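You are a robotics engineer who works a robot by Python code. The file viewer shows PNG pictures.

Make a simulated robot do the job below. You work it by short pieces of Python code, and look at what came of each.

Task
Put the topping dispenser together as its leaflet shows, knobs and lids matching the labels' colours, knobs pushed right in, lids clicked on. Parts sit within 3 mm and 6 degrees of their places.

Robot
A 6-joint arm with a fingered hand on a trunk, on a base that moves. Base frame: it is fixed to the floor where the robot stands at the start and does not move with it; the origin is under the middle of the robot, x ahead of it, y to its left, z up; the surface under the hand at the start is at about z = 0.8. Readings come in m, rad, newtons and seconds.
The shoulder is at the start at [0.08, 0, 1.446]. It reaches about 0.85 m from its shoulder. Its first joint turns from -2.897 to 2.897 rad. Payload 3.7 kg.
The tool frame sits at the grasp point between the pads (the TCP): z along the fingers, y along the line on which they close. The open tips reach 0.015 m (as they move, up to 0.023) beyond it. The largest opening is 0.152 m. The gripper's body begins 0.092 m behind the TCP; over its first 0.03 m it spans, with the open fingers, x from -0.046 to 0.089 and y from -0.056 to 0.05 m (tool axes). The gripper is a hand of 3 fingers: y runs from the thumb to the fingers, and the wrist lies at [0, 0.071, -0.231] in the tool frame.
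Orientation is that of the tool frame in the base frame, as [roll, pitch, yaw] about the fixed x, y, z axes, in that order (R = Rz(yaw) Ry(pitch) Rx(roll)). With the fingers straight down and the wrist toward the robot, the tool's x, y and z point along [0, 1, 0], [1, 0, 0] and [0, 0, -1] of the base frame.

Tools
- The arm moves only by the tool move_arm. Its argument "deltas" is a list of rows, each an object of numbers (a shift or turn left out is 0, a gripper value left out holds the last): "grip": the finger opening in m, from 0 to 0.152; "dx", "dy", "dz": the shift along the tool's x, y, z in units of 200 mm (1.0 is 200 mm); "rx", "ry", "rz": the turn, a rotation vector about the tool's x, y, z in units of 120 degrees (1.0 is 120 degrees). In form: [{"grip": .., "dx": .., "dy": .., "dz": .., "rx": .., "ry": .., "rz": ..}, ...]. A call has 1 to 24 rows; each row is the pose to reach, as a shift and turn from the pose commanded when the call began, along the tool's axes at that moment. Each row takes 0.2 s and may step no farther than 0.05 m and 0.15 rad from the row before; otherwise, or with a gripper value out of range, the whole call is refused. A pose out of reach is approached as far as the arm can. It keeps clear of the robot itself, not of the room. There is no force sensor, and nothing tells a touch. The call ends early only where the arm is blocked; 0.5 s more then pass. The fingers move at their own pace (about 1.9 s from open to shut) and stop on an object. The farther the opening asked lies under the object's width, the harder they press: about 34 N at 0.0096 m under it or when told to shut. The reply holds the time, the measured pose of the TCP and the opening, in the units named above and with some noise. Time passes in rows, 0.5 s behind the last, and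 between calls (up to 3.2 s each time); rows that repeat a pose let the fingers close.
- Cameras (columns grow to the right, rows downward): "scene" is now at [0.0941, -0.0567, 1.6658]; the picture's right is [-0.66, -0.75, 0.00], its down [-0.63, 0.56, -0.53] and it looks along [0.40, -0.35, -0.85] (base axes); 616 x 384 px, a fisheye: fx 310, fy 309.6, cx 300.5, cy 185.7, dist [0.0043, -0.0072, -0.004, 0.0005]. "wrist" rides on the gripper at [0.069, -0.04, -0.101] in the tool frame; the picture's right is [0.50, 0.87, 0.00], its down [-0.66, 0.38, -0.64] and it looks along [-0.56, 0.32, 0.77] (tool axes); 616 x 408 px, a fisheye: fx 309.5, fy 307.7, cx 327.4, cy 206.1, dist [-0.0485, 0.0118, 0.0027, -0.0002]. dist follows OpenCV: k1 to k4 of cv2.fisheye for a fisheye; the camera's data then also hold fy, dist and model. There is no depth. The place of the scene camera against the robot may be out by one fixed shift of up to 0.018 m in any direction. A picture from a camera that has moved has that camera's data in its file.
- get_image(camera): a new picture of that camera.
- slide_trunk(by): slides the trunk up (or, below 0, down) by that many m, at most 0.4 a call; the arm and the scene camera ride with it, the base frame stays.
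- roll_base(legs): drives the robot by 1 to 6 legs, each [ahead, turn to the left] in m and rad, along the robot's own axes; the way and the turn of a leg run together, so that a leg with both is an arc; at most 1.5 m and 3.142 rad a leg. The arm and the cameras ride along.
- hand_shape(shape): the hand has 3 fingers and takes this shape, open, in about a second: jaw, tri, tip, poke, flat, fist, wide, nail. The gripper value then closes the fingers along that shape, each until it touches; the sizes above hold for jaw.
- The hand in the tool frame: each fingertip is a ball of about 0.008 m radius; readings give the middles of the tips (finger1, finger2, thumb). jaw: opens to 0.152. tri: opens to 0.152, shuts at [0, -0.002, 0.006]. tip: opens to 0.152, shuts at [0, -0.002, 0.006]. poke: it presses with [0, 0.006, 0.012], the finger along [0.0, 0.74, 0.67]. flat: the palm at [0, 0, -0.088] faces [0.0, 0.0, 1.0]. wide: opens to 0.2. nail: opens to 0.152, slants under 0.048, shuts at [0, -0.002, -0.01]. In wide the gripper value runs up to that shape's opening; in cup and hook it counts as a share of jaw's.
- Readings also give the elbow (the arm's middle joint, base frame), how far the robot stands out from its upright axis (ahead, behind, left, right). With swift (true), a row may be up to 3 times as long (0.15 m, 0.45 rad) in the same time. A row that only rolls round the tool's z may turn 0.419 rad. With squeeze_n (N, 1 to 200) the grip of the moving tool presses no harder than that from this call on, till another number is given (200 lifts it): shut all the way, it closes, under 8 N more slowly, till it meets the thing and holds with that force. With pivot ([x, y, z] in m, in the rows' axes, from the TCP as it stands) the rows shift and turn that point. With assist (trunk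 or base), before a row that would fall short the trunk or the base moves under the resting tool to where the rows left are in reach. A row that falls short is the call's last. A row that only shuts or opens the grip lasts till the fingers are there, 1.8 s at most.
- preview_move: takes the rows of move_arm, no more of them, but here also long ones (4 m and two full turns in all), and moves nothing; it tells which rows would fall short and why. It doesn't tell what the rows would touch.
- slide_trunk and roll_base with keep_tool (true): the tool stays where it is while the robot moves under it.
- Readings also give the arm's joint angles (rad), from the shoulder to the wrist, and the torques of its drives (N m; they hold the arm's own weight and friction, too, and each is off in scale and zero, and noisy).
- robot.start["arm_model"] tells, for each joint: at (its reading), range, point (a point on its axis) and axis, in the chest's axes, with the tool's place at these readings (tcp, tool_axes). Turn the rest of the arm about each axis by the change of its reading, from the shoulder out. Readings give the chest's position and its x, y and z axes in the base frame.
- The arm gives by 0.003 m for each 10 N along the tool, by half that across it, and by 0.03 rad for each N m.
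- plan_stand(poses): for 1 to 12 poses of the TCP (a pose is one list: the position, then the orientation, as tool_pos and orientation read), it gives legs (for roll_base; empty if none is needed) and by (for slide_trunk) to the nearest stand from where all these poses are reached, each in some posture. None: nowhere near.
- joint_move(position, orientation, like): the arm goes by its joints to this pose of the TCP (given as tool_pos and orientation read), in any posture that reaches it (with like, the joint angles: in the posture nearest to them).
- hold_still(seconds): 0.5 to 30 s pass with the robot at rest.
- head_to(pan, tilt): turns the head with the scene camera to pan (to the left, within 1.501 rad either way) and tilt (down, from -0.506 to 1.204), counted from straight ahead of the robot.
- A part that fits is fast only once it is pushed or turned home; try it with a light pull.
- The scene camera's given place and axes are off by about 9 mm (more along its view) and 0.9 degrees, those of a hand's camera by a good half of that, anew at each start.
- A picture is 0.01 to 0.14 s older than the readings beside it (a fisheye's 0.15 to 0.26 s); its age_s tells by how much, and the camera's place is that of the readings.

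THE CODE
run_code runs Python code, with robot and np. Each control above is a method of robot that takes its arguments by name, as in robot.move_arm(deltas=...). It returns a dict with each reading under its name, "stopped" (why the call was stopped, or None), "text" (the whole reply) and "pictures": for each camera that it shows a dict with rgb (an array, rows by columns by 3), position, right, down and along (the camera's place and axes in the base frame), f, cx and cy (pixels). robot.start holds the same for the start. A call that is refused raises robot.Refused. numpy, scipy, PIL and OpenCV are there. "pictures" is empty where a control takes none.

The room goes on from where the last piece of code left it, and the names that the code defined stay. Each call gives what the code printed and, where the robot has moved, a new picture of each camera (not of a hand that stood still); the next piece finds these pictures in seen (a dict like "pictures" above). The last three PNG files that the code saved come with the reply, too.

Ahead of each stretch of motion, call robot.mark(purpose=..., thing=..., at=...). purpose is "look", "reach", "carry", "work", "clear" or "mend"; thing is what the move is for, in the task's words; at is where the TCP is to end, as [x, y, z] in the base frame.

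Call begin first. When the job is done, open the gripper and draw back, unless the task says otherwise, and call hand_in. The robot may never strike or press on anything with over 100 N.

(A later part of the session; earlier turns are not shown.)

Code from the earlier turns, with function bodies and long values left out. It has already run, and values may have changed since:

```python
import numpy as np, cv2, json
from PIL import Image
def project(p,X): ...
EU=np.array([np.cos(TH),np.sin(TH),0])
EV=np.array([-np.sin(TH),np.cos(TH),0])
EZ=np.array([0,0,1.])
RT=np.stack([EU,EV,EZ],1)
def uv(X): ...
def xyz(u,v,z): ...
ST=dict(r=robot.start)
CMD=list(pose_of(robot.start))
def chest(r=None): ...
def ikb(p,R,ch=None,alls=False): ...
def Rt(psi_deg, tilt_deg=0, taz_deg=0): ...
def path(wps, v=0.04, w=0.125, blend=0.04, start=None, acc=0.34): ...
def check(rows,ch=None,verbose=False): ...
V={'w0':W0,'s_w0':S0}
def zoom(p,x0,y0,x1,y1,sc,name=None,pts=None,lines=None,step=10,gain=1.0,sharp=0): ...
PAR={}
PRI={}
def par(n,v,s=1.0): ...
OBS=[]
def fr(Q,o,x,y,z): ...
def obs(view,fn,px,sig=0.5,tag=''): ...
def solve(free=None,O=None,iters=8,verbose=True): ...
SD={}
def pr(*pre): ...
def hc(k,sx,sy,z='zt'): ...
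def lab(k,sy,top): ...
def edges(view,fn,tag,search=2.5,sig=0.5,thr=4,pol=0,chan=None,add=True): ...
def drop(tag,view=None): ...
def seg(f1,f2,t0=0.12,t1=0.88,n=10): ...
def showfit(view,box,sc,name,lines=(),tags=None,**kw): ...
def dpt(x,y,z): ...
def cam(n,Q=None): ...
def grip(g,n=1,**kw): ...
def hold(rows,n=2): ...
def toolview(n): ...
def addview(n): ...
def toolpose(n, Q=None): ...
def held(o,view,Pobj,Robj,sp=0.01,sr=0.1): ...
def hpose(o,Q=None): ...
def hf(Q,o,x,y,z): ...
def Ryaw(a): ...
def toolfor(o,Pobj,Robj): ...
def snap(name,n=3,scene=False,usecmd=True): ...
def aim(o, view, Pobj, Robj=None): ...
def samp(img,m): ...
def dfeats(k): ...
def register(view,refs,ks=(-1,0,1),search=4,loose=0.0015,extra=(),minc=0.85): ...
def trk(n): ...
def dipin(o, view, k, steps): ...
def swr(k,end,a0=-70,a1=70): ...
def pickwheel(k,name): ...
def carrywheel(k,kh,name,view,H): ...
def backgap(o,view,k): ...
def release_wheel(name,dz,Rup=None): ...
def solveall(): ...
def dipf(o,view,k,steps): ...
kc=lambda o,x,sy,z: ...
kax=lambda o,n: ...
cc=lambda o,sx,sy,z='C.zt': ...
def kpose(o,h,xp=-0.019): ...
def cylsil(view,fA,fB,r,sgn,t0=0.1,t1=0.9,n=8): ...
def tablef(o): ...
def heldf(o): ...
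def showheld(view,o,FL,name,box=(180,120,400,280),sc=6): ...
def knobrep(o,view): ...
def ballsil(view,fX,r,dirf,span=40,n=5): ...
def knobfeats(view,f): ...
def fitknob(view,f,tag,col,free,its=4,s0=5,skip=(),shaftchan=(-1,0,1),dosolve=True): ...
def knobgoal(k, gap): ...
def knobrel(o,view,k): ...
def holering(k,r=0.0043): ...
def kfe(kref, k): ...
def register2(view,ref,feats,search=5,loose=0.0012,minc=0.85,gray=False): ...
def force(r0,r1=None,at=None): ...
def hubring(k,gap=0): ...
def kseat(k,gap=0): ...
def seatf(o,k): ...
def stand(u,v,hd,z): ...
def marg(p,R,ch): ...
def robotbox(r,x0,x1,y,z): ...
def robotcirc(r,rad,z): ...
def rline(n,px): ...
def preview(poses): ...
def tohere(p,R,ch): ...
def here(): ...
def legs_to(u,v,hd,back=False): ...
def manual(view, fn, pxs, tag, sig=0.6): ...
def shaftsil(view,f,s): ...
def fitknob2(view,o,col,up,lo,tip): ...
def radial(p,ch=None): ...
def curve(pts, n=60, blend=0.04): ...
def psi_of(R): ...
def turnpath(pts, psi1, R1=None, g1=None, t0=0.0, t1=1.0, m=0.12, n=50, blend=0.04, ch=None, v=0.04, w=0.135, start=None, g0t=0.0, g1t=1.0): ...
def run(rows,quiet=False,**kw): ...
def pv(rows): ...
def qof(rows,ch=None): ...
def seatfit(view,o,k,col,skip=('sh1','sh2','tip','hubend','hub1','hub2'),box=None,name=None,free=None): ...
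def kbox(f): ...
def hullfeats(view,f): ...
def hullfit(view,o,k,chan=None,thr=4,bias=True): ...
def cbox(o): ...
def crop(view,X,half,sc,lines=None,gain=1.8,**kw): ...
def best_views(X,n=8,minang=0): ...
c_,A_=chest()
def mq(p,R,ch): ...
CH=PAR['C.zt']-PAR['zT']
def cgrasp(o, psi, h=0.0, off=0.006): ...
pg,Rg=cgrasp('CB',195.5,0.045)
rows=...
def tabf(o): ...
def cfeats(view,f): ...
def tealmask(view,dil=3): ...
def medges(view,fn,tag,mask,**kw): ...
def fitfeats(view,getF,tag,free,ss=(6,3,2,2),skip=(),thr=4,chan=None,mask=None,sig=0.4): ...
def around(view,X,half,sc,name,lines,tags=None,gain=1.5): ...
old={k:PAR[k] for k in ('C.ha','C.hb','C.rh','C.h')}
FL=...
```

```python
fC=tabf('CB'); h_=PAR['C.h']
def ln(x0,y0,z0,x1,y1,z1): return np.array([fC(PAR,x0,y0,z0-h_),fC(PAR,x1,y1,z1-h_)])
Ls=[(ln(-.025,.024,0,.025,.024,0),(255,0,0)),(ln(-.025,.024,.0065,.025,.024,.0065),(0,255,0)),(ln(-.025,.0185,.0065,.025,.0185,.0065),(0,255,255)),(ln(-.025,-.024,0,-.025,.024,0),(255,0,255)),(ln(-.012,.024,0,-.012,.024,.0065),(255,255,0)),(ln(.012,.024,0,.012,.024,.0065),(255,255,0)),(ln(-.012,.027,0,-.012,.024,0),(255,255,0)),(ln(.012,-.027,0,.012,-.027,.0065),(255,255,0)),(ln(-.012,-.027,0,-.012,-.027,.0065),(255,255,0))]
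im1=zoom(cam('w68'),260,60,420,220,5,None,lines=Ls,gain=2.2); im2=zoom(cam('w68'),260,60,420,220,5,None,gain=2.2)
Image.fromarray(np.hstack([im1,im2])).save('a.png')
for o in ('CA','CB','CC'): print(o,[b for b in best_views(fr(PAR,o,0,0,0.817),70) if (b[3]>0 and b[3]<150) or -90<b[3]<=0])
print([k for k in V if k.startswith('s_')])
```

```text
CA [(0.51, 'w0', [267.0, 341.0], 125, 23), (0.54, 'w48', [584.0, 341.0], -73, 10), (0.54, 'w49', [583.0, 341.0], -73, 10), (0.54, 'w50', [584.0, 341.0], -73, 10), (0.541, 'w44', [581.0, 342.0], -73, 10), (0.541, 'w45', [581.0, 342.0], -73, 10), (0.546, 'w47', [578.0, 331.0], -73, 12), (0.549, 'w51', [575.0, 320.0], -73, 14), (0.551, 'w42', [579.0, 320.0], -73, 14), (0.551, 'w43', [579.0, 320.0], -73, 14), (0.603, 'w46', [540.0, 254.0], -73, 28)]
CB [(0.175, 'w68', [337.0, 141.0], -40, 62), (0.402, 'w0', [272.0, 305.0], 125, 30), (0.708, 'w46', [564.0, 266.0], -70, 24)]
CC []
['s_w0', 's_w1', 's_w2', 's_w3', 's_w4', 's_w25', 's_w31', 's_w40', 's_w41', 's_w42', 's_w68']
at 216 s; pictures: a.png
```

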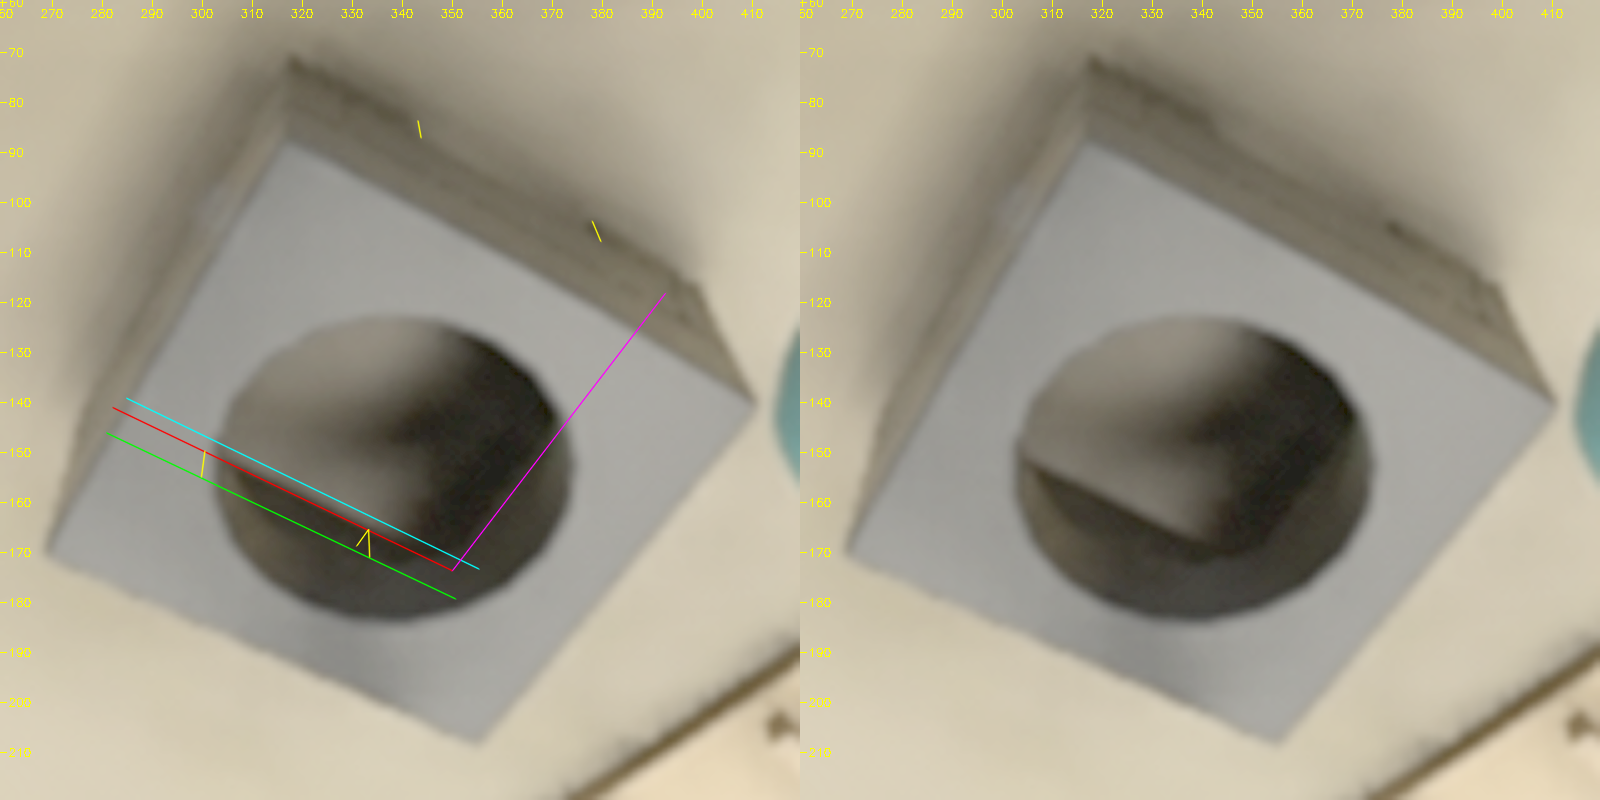

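```python
ims=[crop('w0',fr(PAR,'CB',0,0,0.817),35,10),crop('w0',fr(PAR,'CA',0,0,0.817),35,10)]
Image.fromarray(np.hstack(ims)).save('a.png')
```

```text
at 216 s; pictures: a.png
```

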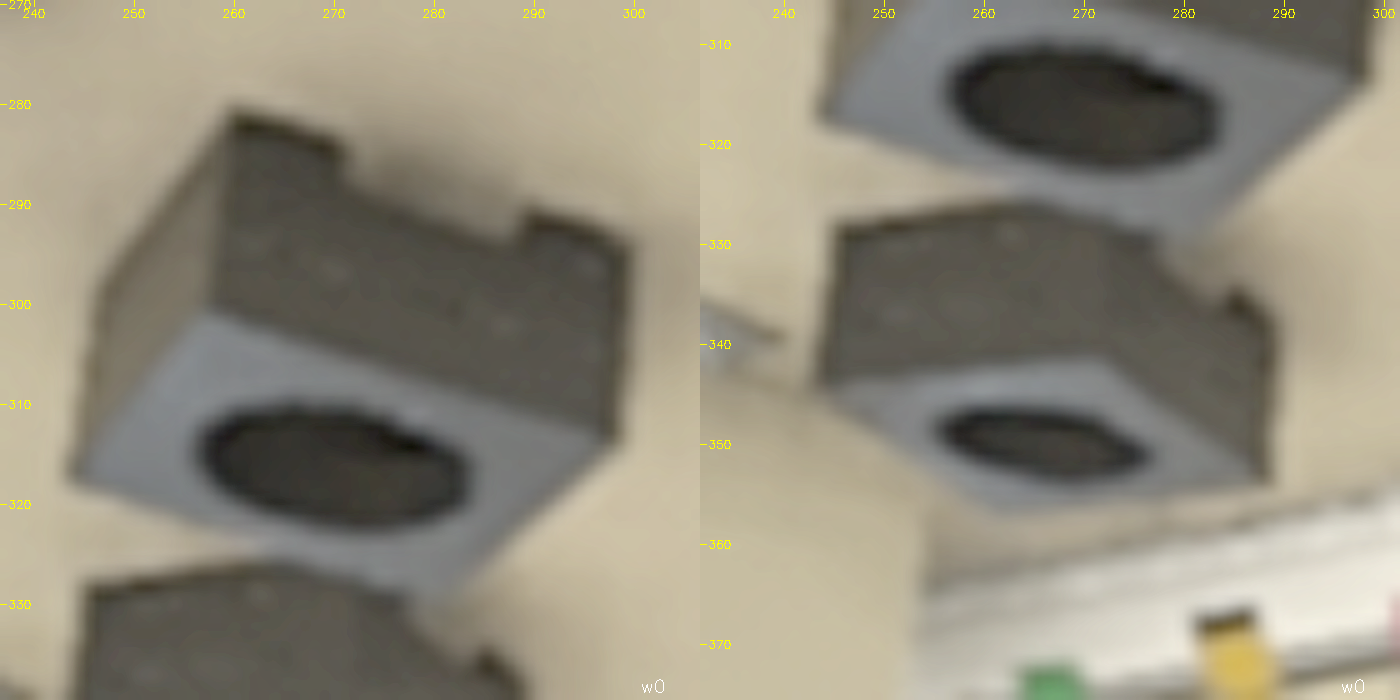

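```python
def rad(r=None): return np.array([np.hypot(*t[:2]) for t in (r or ST['r'])['fingertips']])
def corr(view,P,R):
    # command for the true pose (P,R), with the tracking error seen in a view
    Pt,Rt_=toolpose(view); Pc,Rc=V[view]['cmd']; return P-(Pt-Pc),R@Rt_.T@Rc
pg,Rg=cgrasp('CB',195.5); pc,Rc=corr('w68',pg,Rg); trk('w68')
rows=path([(pc+EZ*0.022,Rc,None,0.014),(pc,Rc,0.076,0.010)],blend=0.008); assert check(rows)
r=run(rows+[(pc,Rc,0.076),(pc,Rc,0.0)],squeeze_n=16); print(rad())
r=grip(0.0,4); print(rad())
snap('w69'); 
held('HC','w69',fr(PAR,'CB',0,0,PAR['zT']+PAR['C.h']),Ryaw(PAR['CB.a']))
FL=fitfeats(toolview('w69'),lambda v_:cfeats(v_,heldf('HC')),'HC',lambda n:n.startswith('HC.'),ss=(7,4,2,2))
def hrep(o,view):
    P,R=toolpose(view); t,Rh=hpose(o); Ro=RT.T@R@Rh
    print(o,'tool t',np.round(t*1000,1),'r',np.round(np.degrees([PAR[f'{o}.r{i}'] for i in range(3)]),1),'sd',np.round([SD.get(f'{o}.{k}{i}',0)*1000 for k in 'tr' for i in range(3)],1),'at',uv(P+R@t),'up',np.round(np.degrees(Ro[:2,2]),1),'yaw %.1f'%np.degrees(np.arctan2(Ro[1,0],Ro[0,0])))
hrep('HC','w69'); around('t_w69',hf(PAR,'HC',0.,0.,-0.01),120,5,'a.png',FL,['HC']);
```

```text
w68 true-cmd [1.38 0.7  0.42] [1.8 0.7 3.6]
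rows 7 min margin 0.30 max joint step 0.10 lowest elbow 1.18 end q [-1.18  0.57  0.53 -0.73 -0.67 -1.96]
t 220.2 uvz [ 0.6453 -0.0272  0.8278] psi -165.0 zdir [ 0.002 -0.002 -1.   ] w 0.0505 stopped None
   meas-cmd mm [0.  2.8 0. ] deg [-0.04 -0.09  0.21] q [-1.183, 0.576, 0.0, 0.524, -0.735, -0.665, -1.957] tq [0.25, 13.72, -0.08, 3.87, -0.36, 0.2, -0.07] chest z 1.4747
   tips [[0.034, 0.0185, 0.0058], [-0.0315, 0.0181, 0.0059], [0.0, -0.026, 0.0051]]
[0.03870723 0.03632988 0.026     ]
t 221.5 uvz [ 0.6453 -0.0272  0.8278] psi -165.0 zdir [ 0.002 -0.002 -1.   ] w 0.0505 stopped None
   meas-cmd mm [0.  2.8 0. ] deg [-0.04 -0.09  0.21] q [-1.183, 0.576, 0.0, 0.524, -0.735, -0.665, -1.957] tq [0.29, 13.52, 0.09, 4.07, -0.35, 0.24, -0.08] chest z 1.4747
   tips [[0.034, 0.0185, 0.0058], [-0.0315, 0.0181, 0.0059], [0.0, -0.026, 0.0051]]
[0.03870723 0.03632988 0.026     ]
rms 0.45 n 81
HC tool t [ 0.2  8.  -7.5] r [-0.2 -1.7 -0.2] sd [0.1 0.1 0.1 3.2 3.3 2.3] at [ 0.6383 -0.0302  0.8353] up [-1.6 -0.3] yaw 14.8
at 222 s; pictures: scene, wrist, a.png
```

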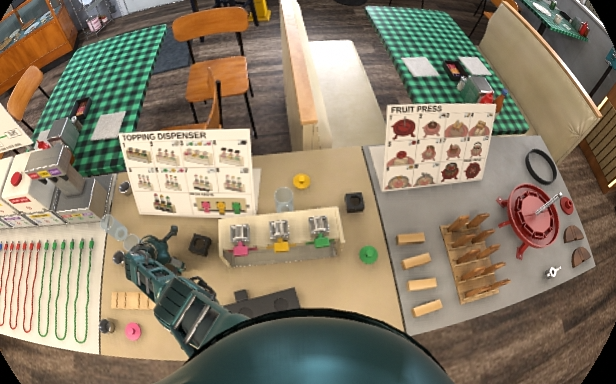

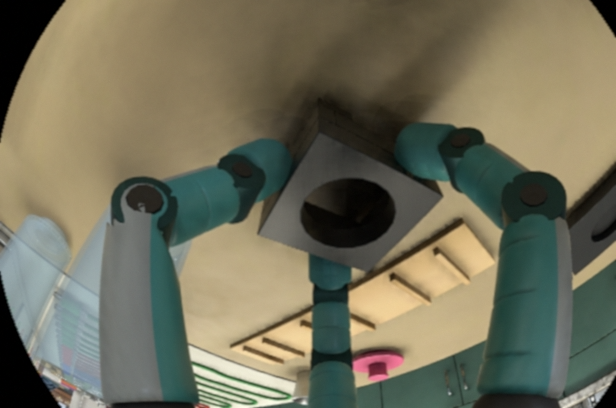

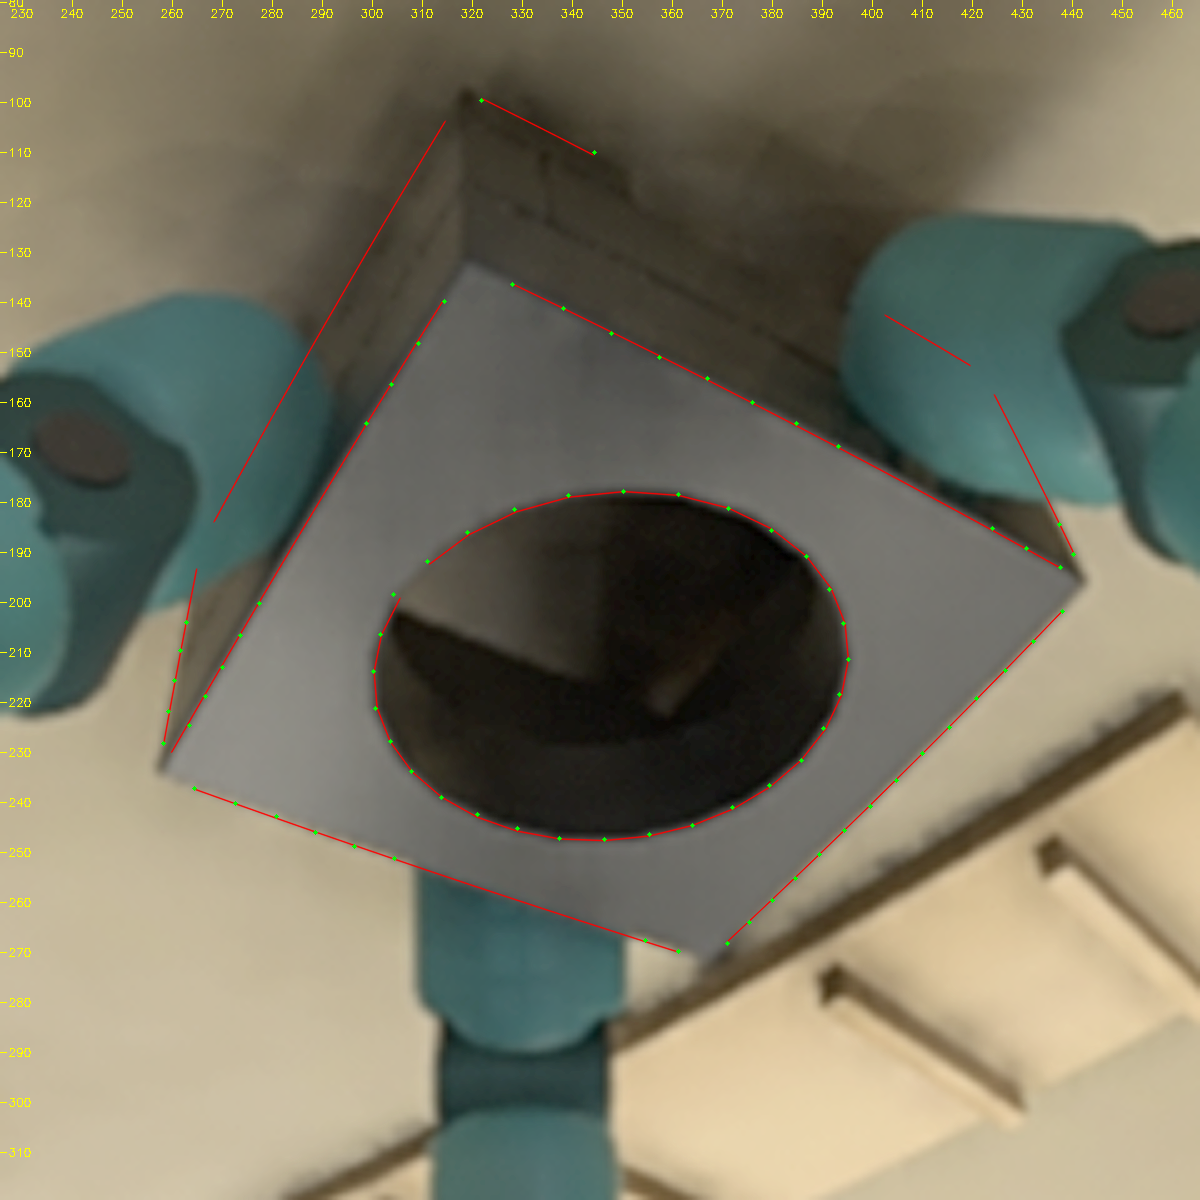

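```python
ZC=PAR['D.zt']-0.0065+PAR['C.h']
def cgoal(k,h,yaw): return dpt(0,k*PAR['D.pitch'],ZC+h),Ryaw(PAR['D.a']+np.radians(yaw))
tgt,Rk=toolfor('HC',*cgoal(-1,0.013,-90)); print(uv(tgt),psi_of(Rk),ZC)
robot.mark(purpose='carry',thing='black collar',at=[float(x) for x in tgt-EZ*0.013])
p0=CMD[0].copy()
rows=turnpath([p0+EZ*0.07,xyz(0.65,-0.12,1.005),xyz(0.675,-0.30,1.01),tgt+EZ*0.028+EV*0.005,tgt],psi_of(Rk),Rk,t0=0.12,t1=0.9,m=0.05,blend=[0.04,0.07,0.05,0.016],v=0.045,n=80)
assert check(rows); pv(rows)
for p_,R_,g_ in rows: print(uv(p_),round(psi_of(R_)),np.round(RT.T@R_[:,2],2))
```

```text
[ 0.6815 -0.497   0.9818] 89.67328713627012 0.9765419172893601
psi 194.8 -> 89.7 max tilt 1.9
rows 20 min margin 0.06 max joint step 0.24 lowest elbow 1.14 end q [-0.14  0.2   1.76 -0.69 -1.82 -1.88]
preview: every row is in reach
fingertips at the last pose, as now bent (base frame): [[0.483, -0.646, 0.977], [0.544, -0.666, 0.977], [0.501, -0.699, 0.976]]
[ 0.6453 -0.03    0.8349] -165 [ 0. -0. -1.]
[ 0.6453 -0.03    0.8563] -165 [ 0. -0. -1.]
[ 0.6455 -0.0343  0.8916] -165 [ 0. -0. -1.]
[ 0.6465 -0.0523  0.9241] -172 [ 0.  0. -1.]
[ 0.6476 -0.0735  0.9495] -179 [ 0.  0. -1.]
[ 0.649  -0.0962  0.9735] 173 [ 0.  0. -1.]
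[ 0.6515 -0.1237  0.9916] 166 [ 0.    0.01 -1.  ]
[ 0.6551 -0.1547  1.0026] 158 [ 0.    0.01 -1.  ]
[ 0.6593 -0.1872  1.0068] 151 [ 0.    0.01 -1.  ]
[ 0.6639 -0.22    1.0078] 143 [ 0.    0.01 -1.  ]
[ 0.6684 -0.2528  1.0087] 136 [ 0.    0.01 -1.  ]
[ 0.6723 -0.2857  1.0094] 128 [ 0.    0.02 -1.  ]
[ 0.6751 -0.3187  1.0098] 121 [ 0.    0.02 -1.  ]
[ 0.6767 -0.3518  1.0099] 113 [ 0.    0.02 -1.  ]
[ 0.6779 -0.3849  1.0099] 106 [ 0.    0.02 -1.  ]
[ 0.679  -0.4177  1.0099] 98 [ 0.01  0.02 -1.  ]
[ 0.6801 -0.4517  1.0098] 91 [ 0.03  0.02 -1.  ]
[ 0.6813 -0.4869  1.0073] 90 [ 0.01  0.03 -1.  ]
[ 0.6815 -0.4957  0.9888] 90 [ 0.    0.03 -1.  ]
[ 0.6815 -0.497   0.9818] 90 [ 0.    0.03 -1.  ]
at 222 s; pictures: scene, wrist
```

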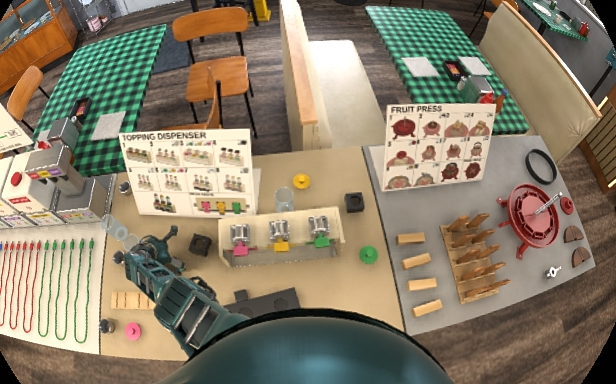

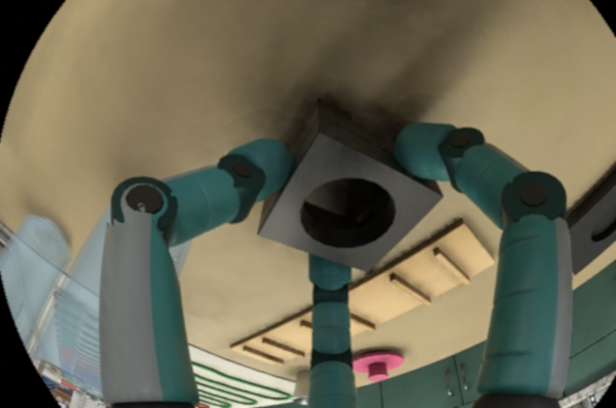

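```python
def vprof(n,L,v,vend=0.012,dend=0.03,vstart=None,dstart=0.02):
    s=np.linspace(0,L,n); s=(s[1:]+s[:-1])/2; out=np.minimum(v,vend+np.maximum(0,(L-s)-dend*0.3)*(v-vend)/(dend*2))
    if vstart: out=np.minimum(out,vstart+s*(v-vstart)/(dstart*2))
    return out
_tp=turnpath
def turnpath2(pts,psi1,R1=None,v=0.045,vend=0.012,dend=0.03,vstart=None,n=80,blend=0.04,start=None,**kw):
    p0=(start or (CMD[0],))[0]; ps=curve([p0]+list(pts),n,blend); L=np.linalg.norm(np.diff(ps,axis=0),axis=1).sum()
    return turnpath(pts,psi1,R1,v=vprof(n,L,v,vend,dend,vstart),n=n,blend=blend,start=start,**kw)
rows=turnpath2([p0+EZ*0.07,xyz(0.65,-0.12,1.005),xyz(0.675,-0.30,1.01),tgt+EZ*0.028+EV*0.003,tgt],psi_of(Rk),Rk,t0=0.12,t1=0.9,m=0.05,blend=[0.04,0.07,0.05,0.016],v=0.046)
assert check(rows); print([uv(x[0]).tolist() for x in rows[-6:]])
r=run(hold(rows,2)); snap('w70',usecmd=False); print(rad())
FL=fitfeats(toolview('w70'),lambda v_:cfeats(v_,heldf('HC')),'HC',lambda n:n.startswith('HC.'),ss=(3,2,2)); hrep('HC','w70')
def dfeats(view,ks=(-1,0,1),top=(-1,0,1)):
    Cp=cam(view)['position']; F={}
    for k in ks:
        c=(Cp-dpt(0,k*PAR['D.pitch'],0))@Ryaw(PAR['D.a']); vx={1:c[0]>PAR['D.ha']+0.008,-1:c[0]<-PAR['D.ha']-0.008}; vy={1:c[1]>PAR['D.hb']+0.008,-1:c[1]<-PAR['D.hb']-0.008}
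        for s in (-1,1):
            if k in top: F[f'tx{k}{s:+d}']=seg(hc(k,s,-1),hc(k,s,1),0.06,0.94,12); F[f'ty{k}{s:+d}']=seg(hc(k,-1,s),hc(k,1,s),0.06,0.94,12)
            if vx[s]: F[f'bx{k}{s:+d}']=seg(hc(k,s,-1,'zd'),hc(k,s,1,'zd'),0.04,0.96,12)
            if vy[s]: F[f'by{k}{s:+d}']=seg(hc(k,-1,s,'zd'),hc(k,1,s,'zd'),0.04,0.96,12)
            for s2 in (-1,1):
                if vx[s] or vy[s2]: F[f'v{k}{s:+d}{s2:+d}']=seg(hc(k,s,s2,'zd'),hc(k,s,s2),0.1,0.9,6)
        if c[0]<PAR['D.lf']-0.02:
            F[f'lt{k}']=seg(lab(k,-1,1),lab(k,1,1),0.04,0.96,14)
            for s in (-1,1): F[f'ls{k}{s:+d}']=seg(lab(k,s,0),lab(k,s,1),0.15,0.85,5)
    return F
F_=dfeats('w70',top=(0,1))
showfit('w70',(130,0,500,408),3,'a.png',list(F_.values()),sharp=0.4,gain=1.2)
around('t_w70',hf(PAR,'HC',0.,0.,-0.01),120,5,'b.png',FL,['HC']);
```

```text
psi 194.8 -> 89.7 max tilt 0.0
rows 21 min margin 0.05 max joint step 0.26 lowest elbow 1.14 end q [-0.14  0.2   1.76 -0.69 -1.82 -1.88]
[[0.6795, -0.4349, 1.0099], [0.6807, -0.472, 1.0098], [0.6814, -0.4936, 1.002], [0.6815, -0.4961, 0.9899], [0.6815, -0.4968, 0.9838], [0.6815, -0.497, 0.9818]]
t 226.6 uvz [ 0.6825 -0.4938  0.9819] psi 90.0 zdir [ 0.004  0.031 -1.   ] w 0.0508 stopped None
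   meas-cmd mm [1.1 3.2 0.1] deg [ 0.18 -0.22  0.32] q [-0.138, 0.197, 0.0, 1.768, -0.688, -1.822, -1.883] tq [0.2, 8.87, -0.14, 4.32, -0.49, 0.18, -0.08] chest z 1.4747
   tips [[0.0329, 0.0197, 0.0054], [-0.0315, 0.0181, 0.0059], [0.0, -0.026, 0.0051]]
[0.0383471  0.03632988 0.026     ]
rms 0.74 n 83
  off t_w70 HC [ 0.6  0.1 -0.5 -1.6 -1.1  0.5]
HC tool t [ 0.4  7.2 -7.6] r [-0.2 -0.8 -0.1] sd [0.1 0.1 0.1 2.8 2.7 2.2] at [ 0.6823 -0.4867  0.9897] up [-0.1 -1.1] yaw -90.1
at 227 s; pictures: scene, wrist, a.png, b.png
```

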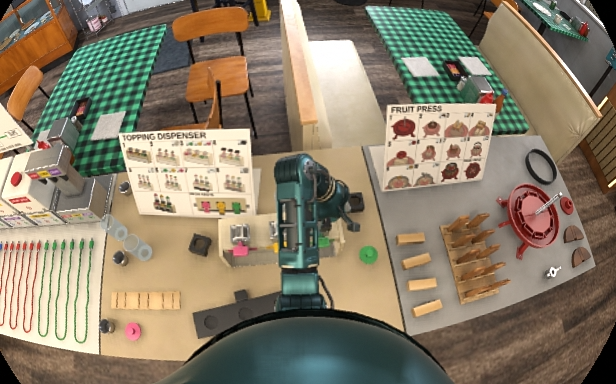

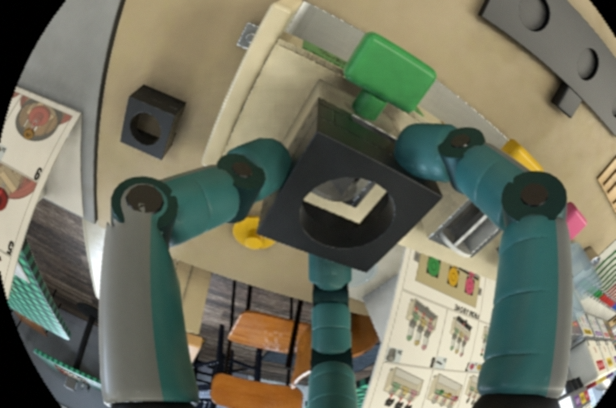

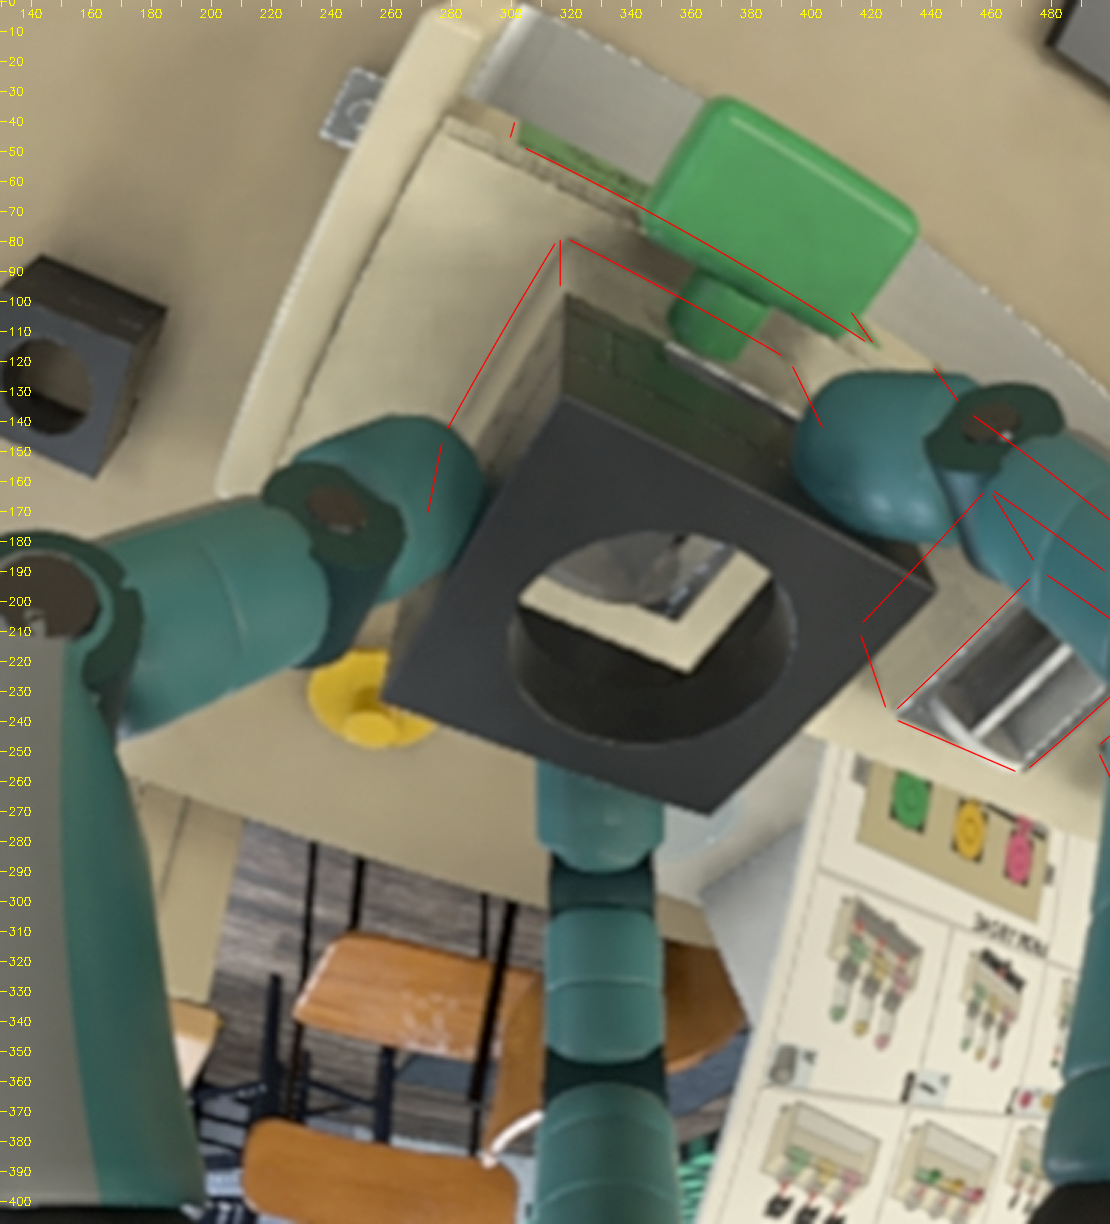

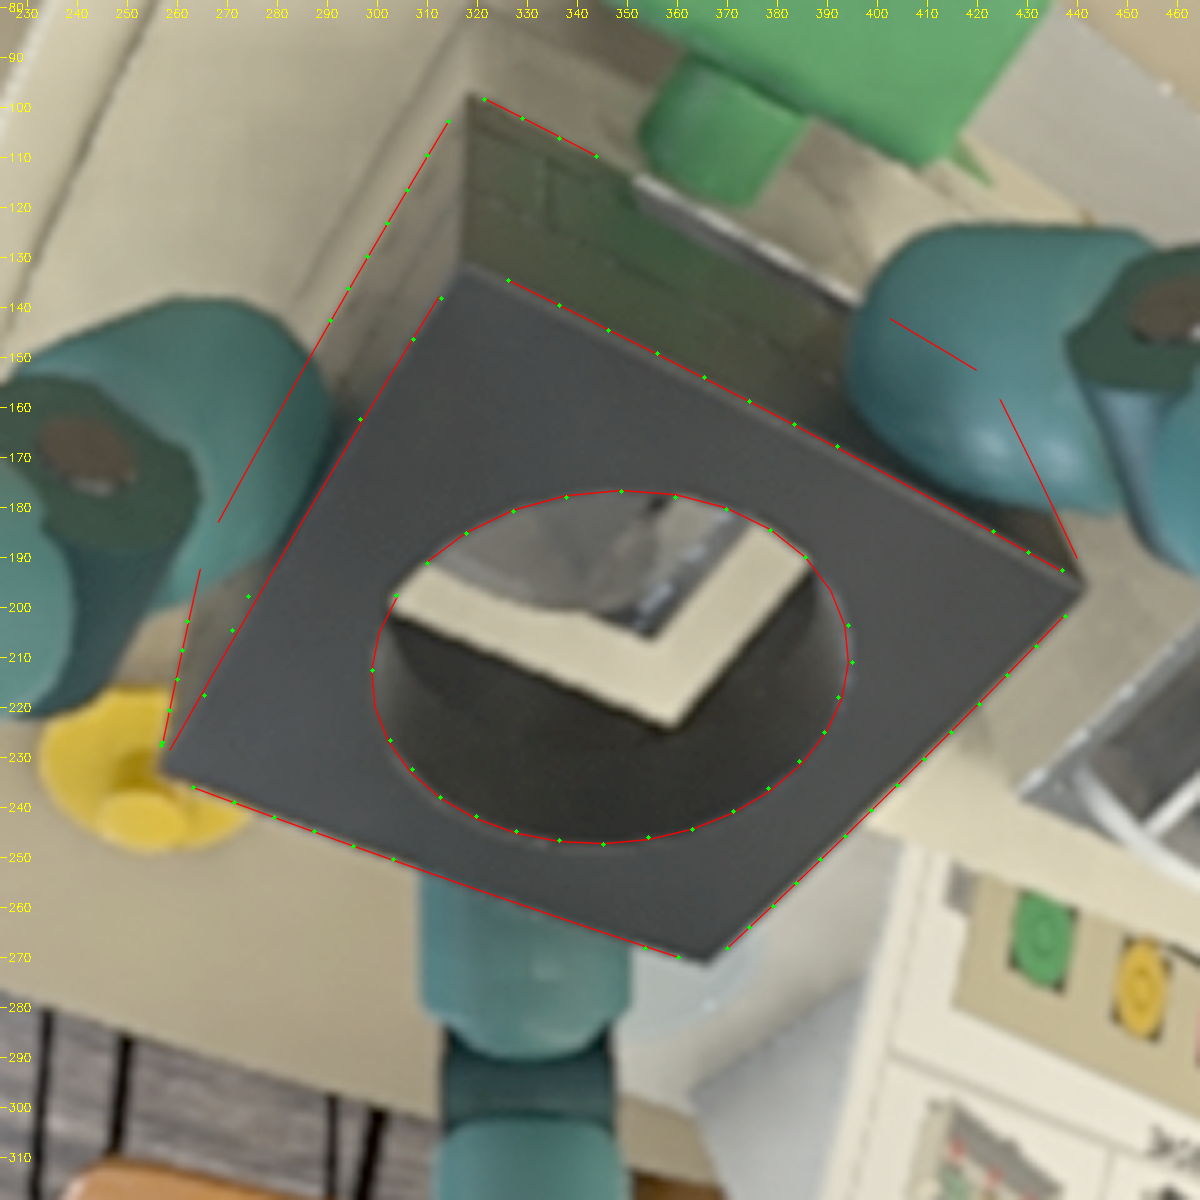

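```python
def loosen(view,s=0.002):
    addview(view)
    for i in range(3): PRI[f'{view}.t{i}']=(0,s)
def crel(o,view,k,z0=None):
    P,R=toolpose(view); t,Rh=hpose(o); Rd=Ryaw(PAR['D.a']); Ro=Rd.T@R@Rh; b=P+R@(t-Rh[:,2]*PAR['C.h'])
    print('collar bottom from seat mm',np.round((b-dpt(0,k*PAR['D.pitch'],ZC-PAR['C.h']))@Rd*1000,2),'up',np.round(np.degrees(Ro[:2,2]),1),'yaw %.1f'%np.degrees(np.arctan2(Ro[1,0],Ro[0,0])))
v_='w70'; loosen(v_); drop('Dm',v_); crel('HC',v_,-1)
mk=tealmask(v_)
for it in range(2):
    drop('Dm',v_)
    medges(v_,seg(hc(-1,-1,-1),hc(-1,-1,1),0.38,0.78,10),'Dm',mk,search=3,sig=0.4,pol=0)
    medges(v_,seg(hc(-1,1,-1),hc(-1,1,1),0.86,0.97,4),'Dm',mk,search=3,sig=0.4)
    medges(v_,seg(hc(-1,-1,1),hc(-1,1,1),0.66,0.96,8),'Dm',mk,search=3,sig=0.4)
    medges(v_,seg(hc(0,1,-1),hc(0,1,1),0.05,0.35,6),'Dm',mk,search=2.5,sig=0.5)
    medges(v_,seg(hc(0,-1,-1),hc(0,1,-1),0.45,0.95,8),'Dm',mk,search=2.5,sig=0.5)
    medges(v_,seg(hc(0,-1,1),hc(0,1,1),0.45,0.95,8),'Dm',mk,search=2.5,sig=0.5)
    solve(lambda n:n.startswith(v_+'.'),[o for o in OBS if o['view']==v_])
pr(v_+'.'); crel('HC',v_,-1)
showfit(v_,(290,70,500,270),6,'a.png',list(dfeats(v_).values()),sharp=0.4,gain=1.2);
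```

```text
collar bottom from seat mm [ 1.09  3.1  13.14] up [-0.1 -1.1] yaw -89.7
rms 1.93 n 42
  off w70 Dm [1.8 2.2 1.7 1.6 1.9 1.6]
  off w70 Dm [-2.1 -2.1 -2.1 -1.9 -1.7 -1.5]
rms 1.97 n 42
  off w70 Dm [1.9 2.4 1.8 1.8 2.1 1.9]
  off w70 Dm [-2.  -1.9 -1.9 -1.9 -1.7 -1.4]
w70.t0=-1.3(0.2)  w70.r0=0.5(1.4)  w70.t1=-1.7(0.2)  w70.r1=-0.2(1.5)  w70.t2=2.0(0.4)  w70.r2=0.2(1.3)
collar bottom from seat mm [ 0.34  1.1  15.11] up [-0.1 -1.1] yaw -89.7
at 227 s; pictures: a.png
```

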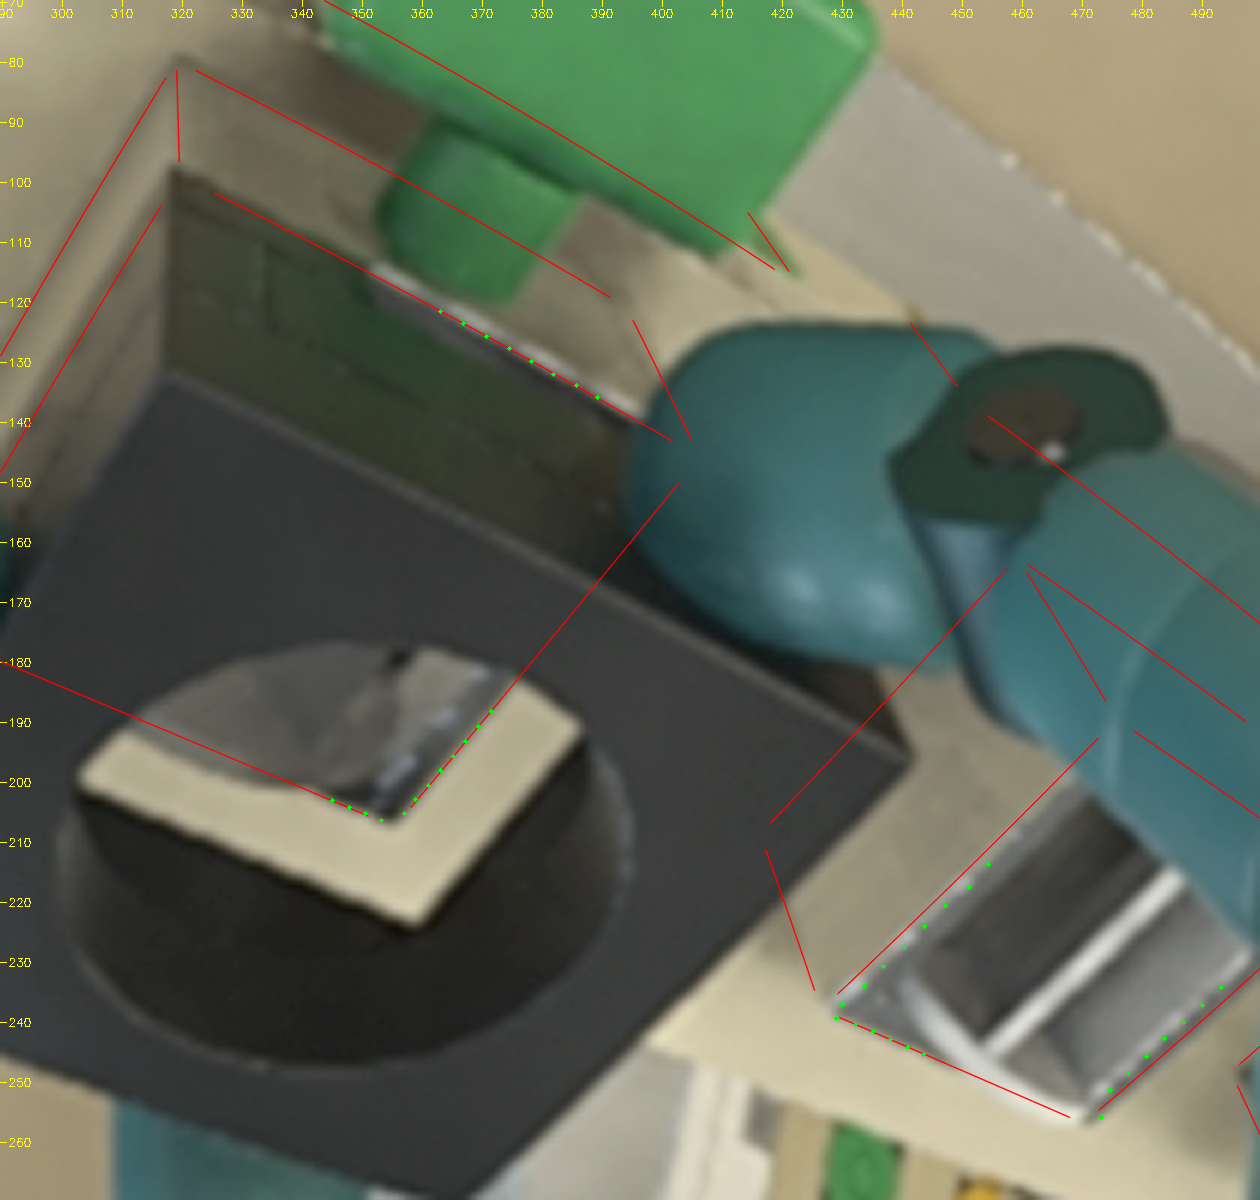

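```python
drop('Dm',v_)
dense=lambda a,b:seg(a,b,0,1,200)
manual(v_,dense(hc(-1,-1,-1),hc(-1,-1,1)),[(353,114),(374,126),(394,137.8)],'Dm',0.5)
manual(v_,dense(hc(-1,1,-1),hc(-1,1,1)),[(345,203.1),(351,205.4)],'Dm',0.4)
manual(v_,dense(hc(-1,-1,1),hc(-1,1,1)),[(359,202.8),(370,190)],'Dm',0.4)
manual(v_,dense(hc(0,1,-1),hc(0,1,1)),[(432,240.4),(443,245)],'Dm',0.5)
manual(v_,dense(hc(0,-1,-1),hc(0,1,-1)),[(431,234.3),(454,211.8)],'Dm',0.7)
manual(v_,dense(hc(0,-1,1),hc(0,1,1)),[(475,253.6),(495,234.2)],'Dm',0.7)
obs(v_,lab(-1,1,1),(422.8,115.6),0.8,'Dm'); obs(v_,hc(-1,-1,-1,'zd'),(319.5,78.8),0.8,'Dm')
solve(lambda n:n.startswith(v_+'.'),[o for o in OBS if o['view']==v_])
pr(v_+'.'); crel('HC',v_,-1)
showfit(v_,(290,30,500,270),5,'a.png',list(dfeats(v_).values()),sharp=0.4,gain=1.2);
```

```text
rms 0.74 n 17
w70.t0=-0.3(0.3)  w70.r0=0.2(1.4)  w70.t1=-1.4(0.2)  w70.r1=0.2(1.5)  w70.t2=0.9(0.4)  w70.r2=0.5(1.4)
collar bottom from seat mm [ 1.23  1.73 14.  ] up [-0.1 -1.1] yaw -89.7
at 227 s; pictures: a.png
```

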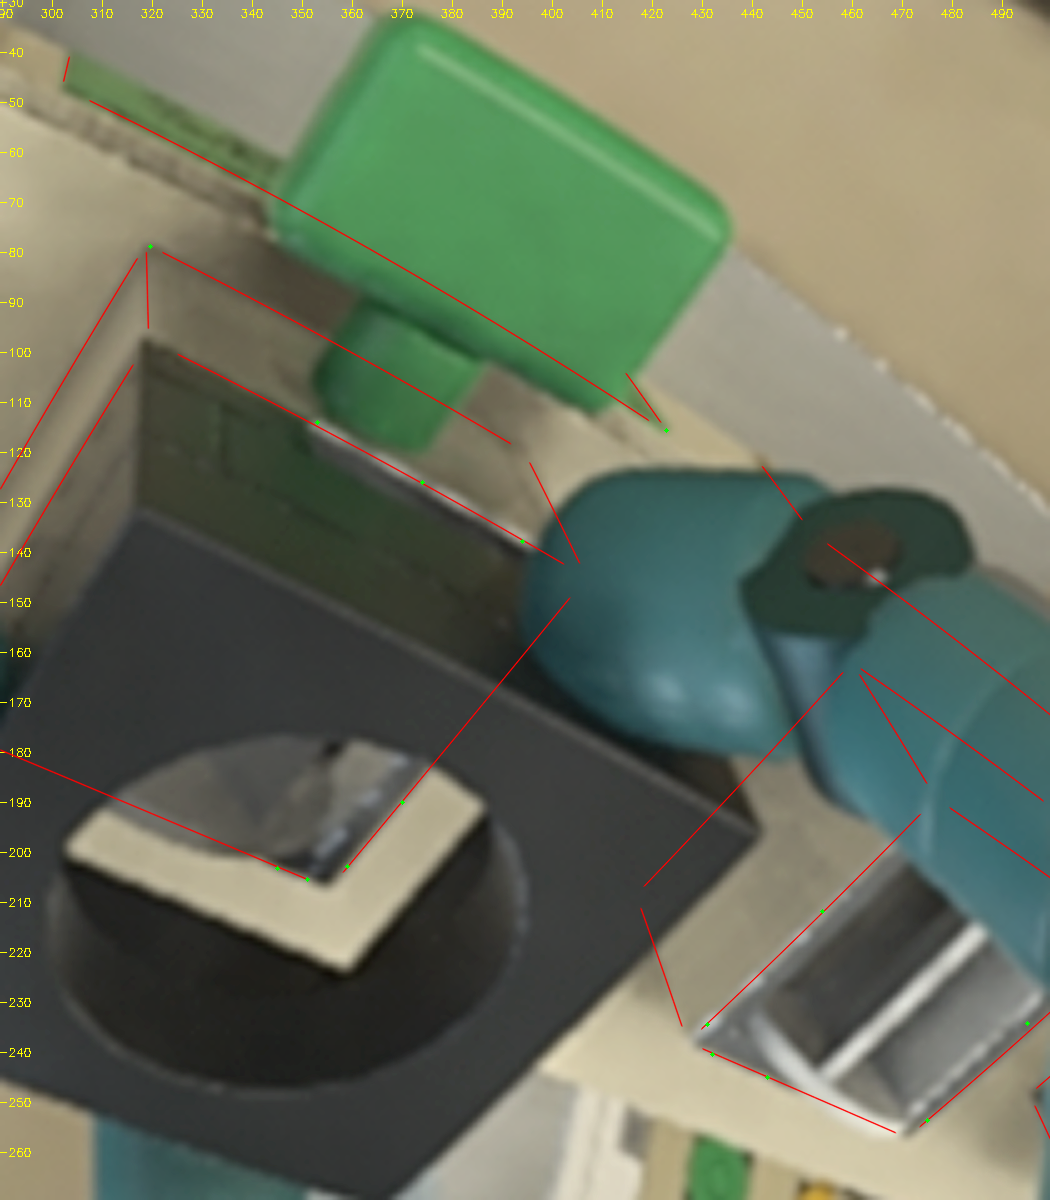

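```python
P_,R_=aim('HC','w70',*cgoal(-1,0.0075,-90)); print((P_-CMD[0])@RT*1000)
r0=ST['r']; r=run(hold(path([(P_,R_,None,0.004)]),2)); force(r0); snap('w71',usecmd=False)
def hmatch(view,ref,feats,**kw): register2(view,ref,feats,**kw)
same=lambda f,n:(f,f,n)
FE_=[same(hc(-1,1,1),EZ),same(hc(0,1,-1),EZ),same(hc(0,1,1),EZ),same(lab(-1,-1,1),EZ),same(lab(-1,1,1),EZ),same(lambda Q:fr(Q,'D',-0.05,-0.105-0.0188,0.945),EZ),same(lambda Q:fr(Q,'D',-0.057,-0.105+0.017,0.945),EZ)]
register2('w71','w70',FE_,loose=0.002,minc=0.8)
FL=fitfeats(toolview('w71'),lambda v_:cfeats(v_,heldf('HC')),'HC',lambda n:n.startswith('HC.'),ss=(2,2)); hrep('HC','w71'); crel('HC','w71',-1)
showfit('w71',(290,30,500,270),5,'a.png',list(dfeats('w71').values()),sharp=0.4,gain=1.2);
```

```text
[-1.23088678 -1.26166804 -6.35398363]
t 228.5 uvz [ 0.6821 -0.4964  0.9763] psi 89.5 zdir [ 0.002  0.012 -1.   ] w 0.0503 stopped None
   meas-cmd mm [1.8 1.9 0.8] deg [ 0.19 -0.23  0.2 ] q [-0.147, 0.192, 0.0, 1.744, -0.709, -1.803, -1.862] tq [-0.06, 8.71, 0.03, 4.76, -0.59, 0.15, -0.08] chest z 1.4747
   tips [[0.0329, 0.0197, 0.0054], [-0.0315, 0.0181, 0.0059], [0.0, -0.026, 0.0051]]
force by the hand (u,v,z) N [-0.2  0.1  1.2]
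rms 0.44 n 8
w71.t0=-0.4(0.2)  w71.r0=-0.2(1.4)  w71.t1=-1.2(0.2)  w71.r1=-0.2(1.5)  w71.t2=-0.2(0.3)  w71.r2=1.1(1.2)
rms 0.92 n 81
HC tool t [ 0.4  7.1 -7.6] r [-0.3 -0.5 -0.2] sd [0.1 0.1 0.1 3.  2.9 2.4] at [ 0.6822 -0.4904  0.9836] up [ 0.  -0.1] yaw -90.5
collar bottom from seat mm [ 0.92 -1.1   7.07] up [ 0.  -0.1] yaw -90.1
at 229 s; pictures: scene, wrist, a.png
```

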